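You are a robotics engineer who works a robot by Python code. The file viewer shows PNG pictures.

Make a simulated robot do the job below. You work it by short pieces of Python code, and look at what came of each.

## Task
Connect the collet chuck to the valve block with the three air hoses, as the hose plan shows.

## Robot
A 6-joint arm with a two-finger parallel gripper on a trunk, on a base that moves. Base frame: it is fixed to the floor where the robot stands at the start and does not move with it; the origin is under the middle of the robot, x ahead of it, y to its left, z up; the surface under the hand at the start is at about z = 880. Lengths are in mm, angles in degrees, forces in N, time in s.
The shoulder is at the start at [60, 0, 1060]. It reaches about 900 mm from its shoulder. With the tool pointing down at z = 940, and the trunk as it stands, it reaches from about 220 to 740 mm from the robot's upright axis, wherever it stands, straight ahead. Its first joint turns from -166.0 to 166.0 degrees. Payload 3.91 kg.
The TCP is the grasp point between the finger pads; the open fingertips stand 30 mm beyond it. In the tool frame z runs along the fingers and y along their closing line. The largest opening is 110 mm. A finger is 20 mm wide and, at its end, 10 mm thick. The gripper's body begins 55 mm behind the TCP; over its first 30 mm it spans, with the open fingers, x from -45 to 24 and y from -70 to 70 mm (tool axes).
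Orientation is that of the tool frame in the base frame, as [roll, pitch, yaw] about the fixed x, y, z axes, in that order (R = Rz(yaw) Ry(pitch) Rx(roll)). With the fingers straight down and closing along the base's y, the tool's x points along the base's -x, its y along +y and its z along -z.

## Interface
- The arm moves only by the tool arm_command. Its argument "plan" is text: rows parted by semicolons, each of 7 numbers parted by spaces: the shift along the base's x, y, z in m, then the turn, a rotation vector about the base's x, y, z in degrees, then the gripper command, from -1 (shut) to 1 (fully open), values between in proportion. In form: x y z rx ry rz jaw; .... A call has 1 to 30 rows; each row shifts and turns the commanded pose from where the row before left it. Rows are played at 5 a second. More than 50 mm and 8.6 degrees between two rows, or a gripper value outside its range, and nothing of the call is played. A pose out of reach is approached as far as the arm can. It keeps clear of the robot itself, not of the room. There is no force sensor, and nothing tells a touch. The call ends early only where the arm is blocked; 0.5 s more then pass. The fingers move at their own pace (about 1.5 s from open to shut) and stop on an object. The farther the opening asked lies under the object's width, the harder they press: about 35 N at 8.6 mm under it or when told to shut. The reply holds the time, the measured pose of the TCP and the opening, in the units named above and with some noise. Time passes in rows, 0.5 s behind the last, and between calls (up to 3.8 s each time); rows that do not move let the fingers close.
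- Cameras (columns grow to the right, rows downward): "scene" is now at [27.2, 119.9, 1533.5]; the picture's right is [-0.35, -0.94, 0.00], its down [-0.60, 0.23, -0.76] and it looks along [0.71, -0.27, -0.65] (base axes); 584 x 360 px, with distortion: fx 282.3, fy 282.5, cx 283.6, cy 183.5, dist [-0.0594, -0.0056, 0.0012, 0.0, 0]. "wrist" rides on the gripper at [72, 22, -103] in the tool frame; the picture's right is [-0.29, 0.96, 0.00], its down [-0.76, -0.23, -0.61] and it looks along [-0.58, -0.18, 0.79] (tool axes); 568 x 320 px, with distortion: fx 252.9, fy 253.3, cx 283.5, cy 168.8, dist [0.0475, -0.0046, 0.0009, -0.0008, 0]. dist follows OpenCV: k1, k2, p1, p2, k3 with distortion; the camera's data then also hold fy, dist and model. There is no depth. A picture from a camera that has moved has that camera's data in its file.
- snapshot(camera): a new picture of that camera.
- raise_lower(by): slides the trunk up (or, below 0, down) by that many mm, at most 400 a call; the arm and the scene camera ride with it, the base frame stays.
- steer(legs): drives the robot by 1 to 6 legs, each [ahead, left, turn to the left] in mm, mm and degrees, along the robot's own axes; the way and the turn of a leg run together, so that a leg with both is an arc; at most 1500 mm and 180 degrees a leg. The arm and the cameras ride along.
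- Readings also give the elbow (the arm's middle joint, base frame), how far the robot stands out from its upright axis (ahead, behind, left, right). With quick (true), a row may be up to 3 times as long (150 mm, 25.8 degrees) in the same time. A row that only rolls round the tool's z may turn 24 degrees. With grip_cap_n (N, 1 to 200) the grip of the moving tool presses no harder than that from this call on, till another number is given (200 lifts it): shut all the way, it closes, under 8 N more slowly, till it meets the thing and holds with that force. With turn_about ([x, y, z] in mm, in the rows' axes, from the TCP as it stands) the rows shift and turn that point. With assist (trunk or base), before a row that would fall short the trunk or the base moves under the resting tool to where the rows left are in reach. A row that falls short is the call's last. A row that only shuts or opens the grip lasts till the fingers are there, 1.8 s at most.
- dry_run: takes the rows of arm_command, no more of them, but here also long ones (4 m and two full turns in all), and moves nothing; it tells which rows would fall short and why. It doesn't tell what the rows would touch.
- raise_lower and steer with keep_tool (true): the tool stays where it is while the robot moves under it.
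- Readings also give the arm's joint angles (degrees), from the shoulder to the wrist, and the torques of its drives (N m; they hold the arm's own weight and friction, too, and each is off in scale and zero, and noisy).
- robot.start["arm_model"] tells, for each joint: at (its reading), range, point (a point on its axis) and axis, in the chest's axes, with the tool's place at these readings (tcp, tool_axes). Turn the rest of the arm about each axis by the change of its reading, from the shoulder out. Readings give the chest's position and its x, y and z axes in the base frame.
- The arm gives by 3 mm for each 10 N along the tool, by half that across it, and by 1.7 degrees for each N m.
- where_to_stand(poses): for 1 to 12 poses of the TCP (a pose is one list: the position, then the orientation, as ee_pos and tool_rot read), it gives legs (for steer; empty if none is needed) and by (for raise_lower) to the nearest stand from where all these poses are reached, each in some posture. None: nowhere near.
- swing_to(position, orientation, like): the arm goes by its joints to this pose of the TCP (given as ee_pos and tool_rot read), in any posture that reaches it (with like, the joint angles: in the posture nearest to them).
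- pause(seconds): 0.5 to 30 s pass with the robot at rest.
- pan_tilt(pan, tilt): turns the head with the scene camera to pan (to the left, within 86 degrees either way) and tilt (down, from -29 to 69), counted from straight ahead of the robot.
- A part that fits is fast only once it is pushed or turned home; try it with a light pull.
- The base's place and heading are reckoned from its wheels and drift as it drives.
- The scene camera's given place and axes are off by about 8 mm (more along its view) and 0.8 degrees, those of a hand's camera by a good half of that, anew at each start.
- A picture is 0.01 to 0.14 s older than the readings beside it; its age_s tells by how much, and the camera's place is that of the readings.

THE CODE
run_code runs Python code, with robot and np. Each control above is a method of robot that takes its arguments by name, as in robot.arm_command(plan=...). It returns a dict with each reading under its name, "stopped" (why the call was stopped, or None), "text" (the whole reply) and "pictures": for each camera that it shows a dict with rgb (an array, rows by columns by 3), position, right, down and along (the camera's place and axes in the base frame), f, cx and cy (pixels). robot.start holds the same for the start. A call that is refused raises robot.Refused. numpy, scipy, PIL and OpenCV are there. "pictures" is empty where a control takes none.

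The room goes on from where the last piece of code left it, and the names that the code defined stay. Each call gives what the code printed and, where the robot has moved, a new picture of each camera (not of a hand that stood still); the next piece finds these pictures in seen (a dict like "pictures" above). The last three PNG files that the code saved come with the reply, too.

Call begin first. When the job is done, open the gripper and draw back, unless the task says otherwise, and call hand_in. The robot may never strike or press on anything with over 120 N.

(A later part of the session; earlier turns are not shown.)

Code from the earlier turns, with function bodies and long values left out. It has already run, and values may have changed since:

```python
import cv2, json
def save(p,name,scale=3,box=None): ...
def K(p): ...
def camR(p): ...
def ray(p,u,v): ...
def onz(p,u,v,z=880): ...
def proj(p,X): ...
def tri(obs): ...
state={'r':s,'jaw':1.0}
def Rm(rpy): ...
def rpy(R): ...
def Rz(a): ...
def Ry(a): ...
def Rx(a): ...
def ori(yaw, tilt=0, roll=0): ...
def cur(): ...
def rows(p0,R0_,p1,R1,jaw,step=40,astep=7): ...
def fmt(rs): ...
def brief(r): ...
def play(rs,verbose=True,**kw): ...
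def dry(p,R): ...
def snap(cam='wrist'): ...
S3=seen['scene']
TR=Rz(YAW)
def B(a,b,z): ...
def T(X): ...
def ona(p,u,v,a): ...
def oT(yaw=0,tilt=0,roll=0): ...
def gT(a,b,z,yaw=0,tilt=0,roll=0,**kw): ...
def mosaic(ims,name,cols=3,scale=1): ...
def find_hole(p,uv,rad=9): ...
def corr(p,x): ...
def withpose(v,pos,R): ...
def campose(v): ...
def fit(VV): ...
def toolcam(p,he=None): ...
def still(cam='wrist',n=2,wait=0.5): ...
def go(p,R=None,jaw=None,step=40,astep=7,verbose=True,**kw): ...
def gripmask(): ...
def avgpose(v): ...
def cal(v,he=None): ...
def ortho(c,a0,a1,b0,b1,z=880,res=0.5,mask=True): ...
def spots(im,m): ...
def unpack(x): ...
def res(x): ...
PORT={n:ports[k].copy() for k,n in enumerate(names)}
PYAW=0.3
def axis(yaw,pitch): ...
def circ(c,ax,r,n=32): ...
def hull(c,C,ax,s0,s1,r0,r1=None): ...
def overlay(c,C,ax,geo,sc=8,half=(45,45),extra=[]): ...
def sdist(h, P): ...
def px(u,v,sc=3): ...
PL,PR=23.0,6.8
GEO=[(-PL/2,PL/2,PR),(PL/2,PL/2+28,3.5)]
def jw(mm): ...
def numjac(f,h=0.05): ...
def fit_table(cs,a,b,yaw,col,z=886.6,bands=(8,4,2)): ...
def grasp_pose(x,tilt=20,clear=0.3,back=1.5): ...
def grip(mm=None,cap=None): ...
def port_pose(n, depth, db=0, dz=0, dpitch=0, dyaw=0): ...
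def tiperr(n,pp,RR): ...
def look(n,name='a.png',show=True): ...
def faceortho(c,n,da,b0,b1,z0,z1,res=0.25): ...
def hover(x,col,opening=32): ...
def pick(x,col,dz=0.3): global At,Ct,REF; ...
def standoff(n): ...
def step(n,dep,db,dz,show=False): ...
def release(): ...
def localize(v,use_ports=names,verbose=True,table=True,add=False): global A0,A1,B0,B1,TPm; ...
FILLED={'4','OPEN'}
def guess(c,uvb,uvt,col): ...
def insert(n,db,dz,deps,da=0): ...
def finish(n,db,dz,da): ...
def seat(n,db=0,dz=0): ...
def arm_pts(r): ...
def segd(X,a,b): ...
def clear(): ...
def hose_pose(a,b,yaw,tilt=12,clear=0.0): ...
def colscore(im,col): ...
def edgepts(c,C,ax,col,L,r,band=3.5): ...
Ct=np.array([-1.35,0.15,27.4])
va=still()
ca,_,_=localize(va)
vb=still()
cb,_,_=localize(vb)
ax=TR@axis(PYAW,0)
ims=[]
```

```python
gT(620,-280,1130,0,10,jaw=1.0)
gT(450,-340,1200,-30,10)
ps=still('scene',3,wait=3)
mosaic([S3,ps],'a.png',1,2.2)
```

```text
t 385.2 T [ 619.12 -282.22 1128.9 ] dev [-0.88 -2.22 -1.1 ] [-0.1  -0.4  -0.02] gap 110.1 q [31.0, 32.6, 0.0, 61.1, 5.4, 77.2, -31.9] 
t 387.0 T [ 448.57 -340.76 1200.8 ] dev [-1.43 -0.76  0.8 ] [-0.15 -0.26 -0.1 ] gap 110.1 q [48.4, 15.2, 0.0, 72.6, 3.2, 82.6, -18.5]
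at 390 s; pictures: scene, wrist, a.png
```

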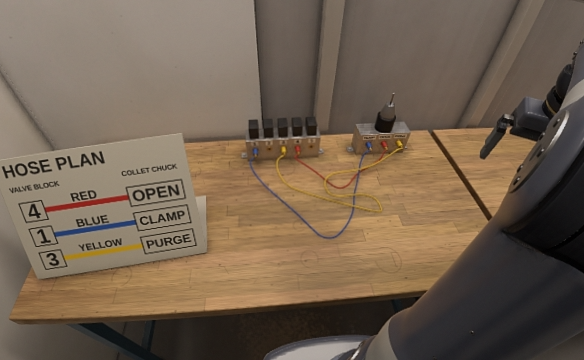

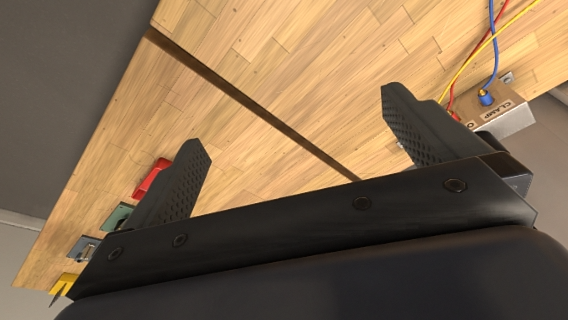

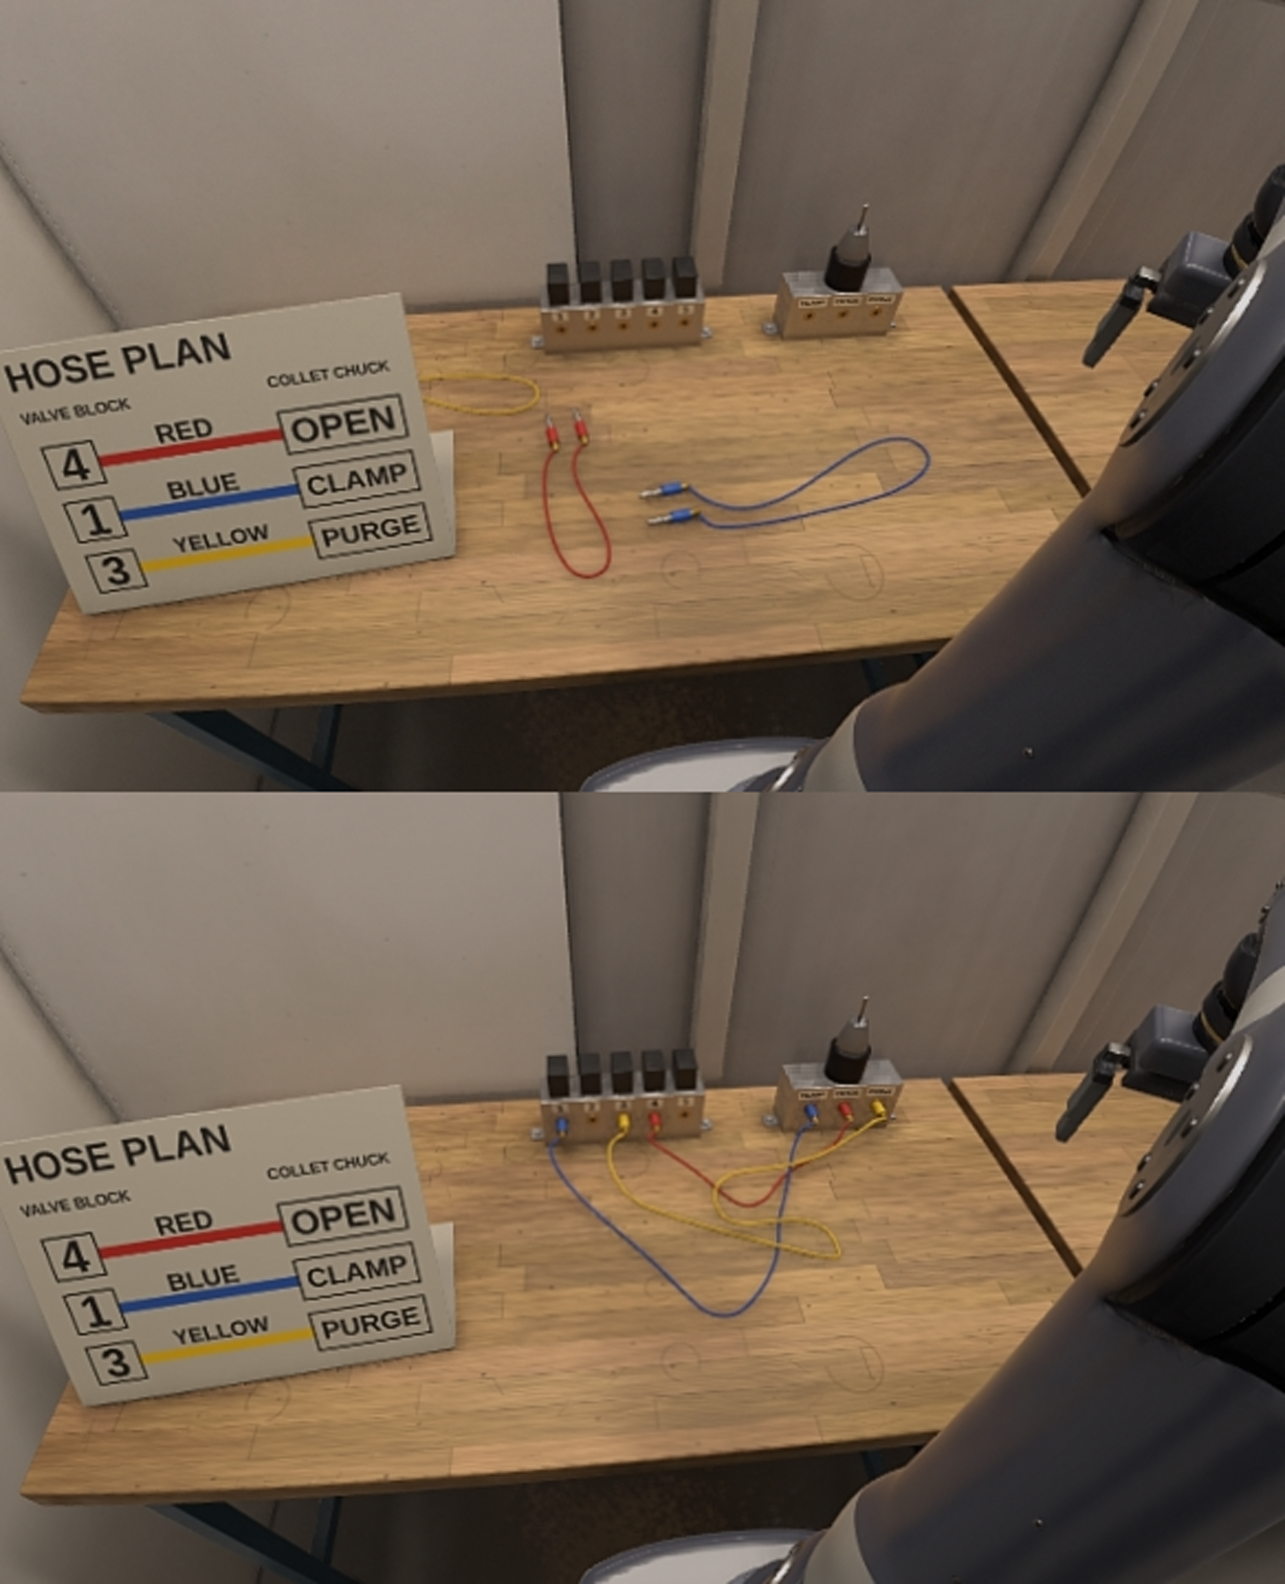

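Request:
hand_in()

```text
Handed in.
```

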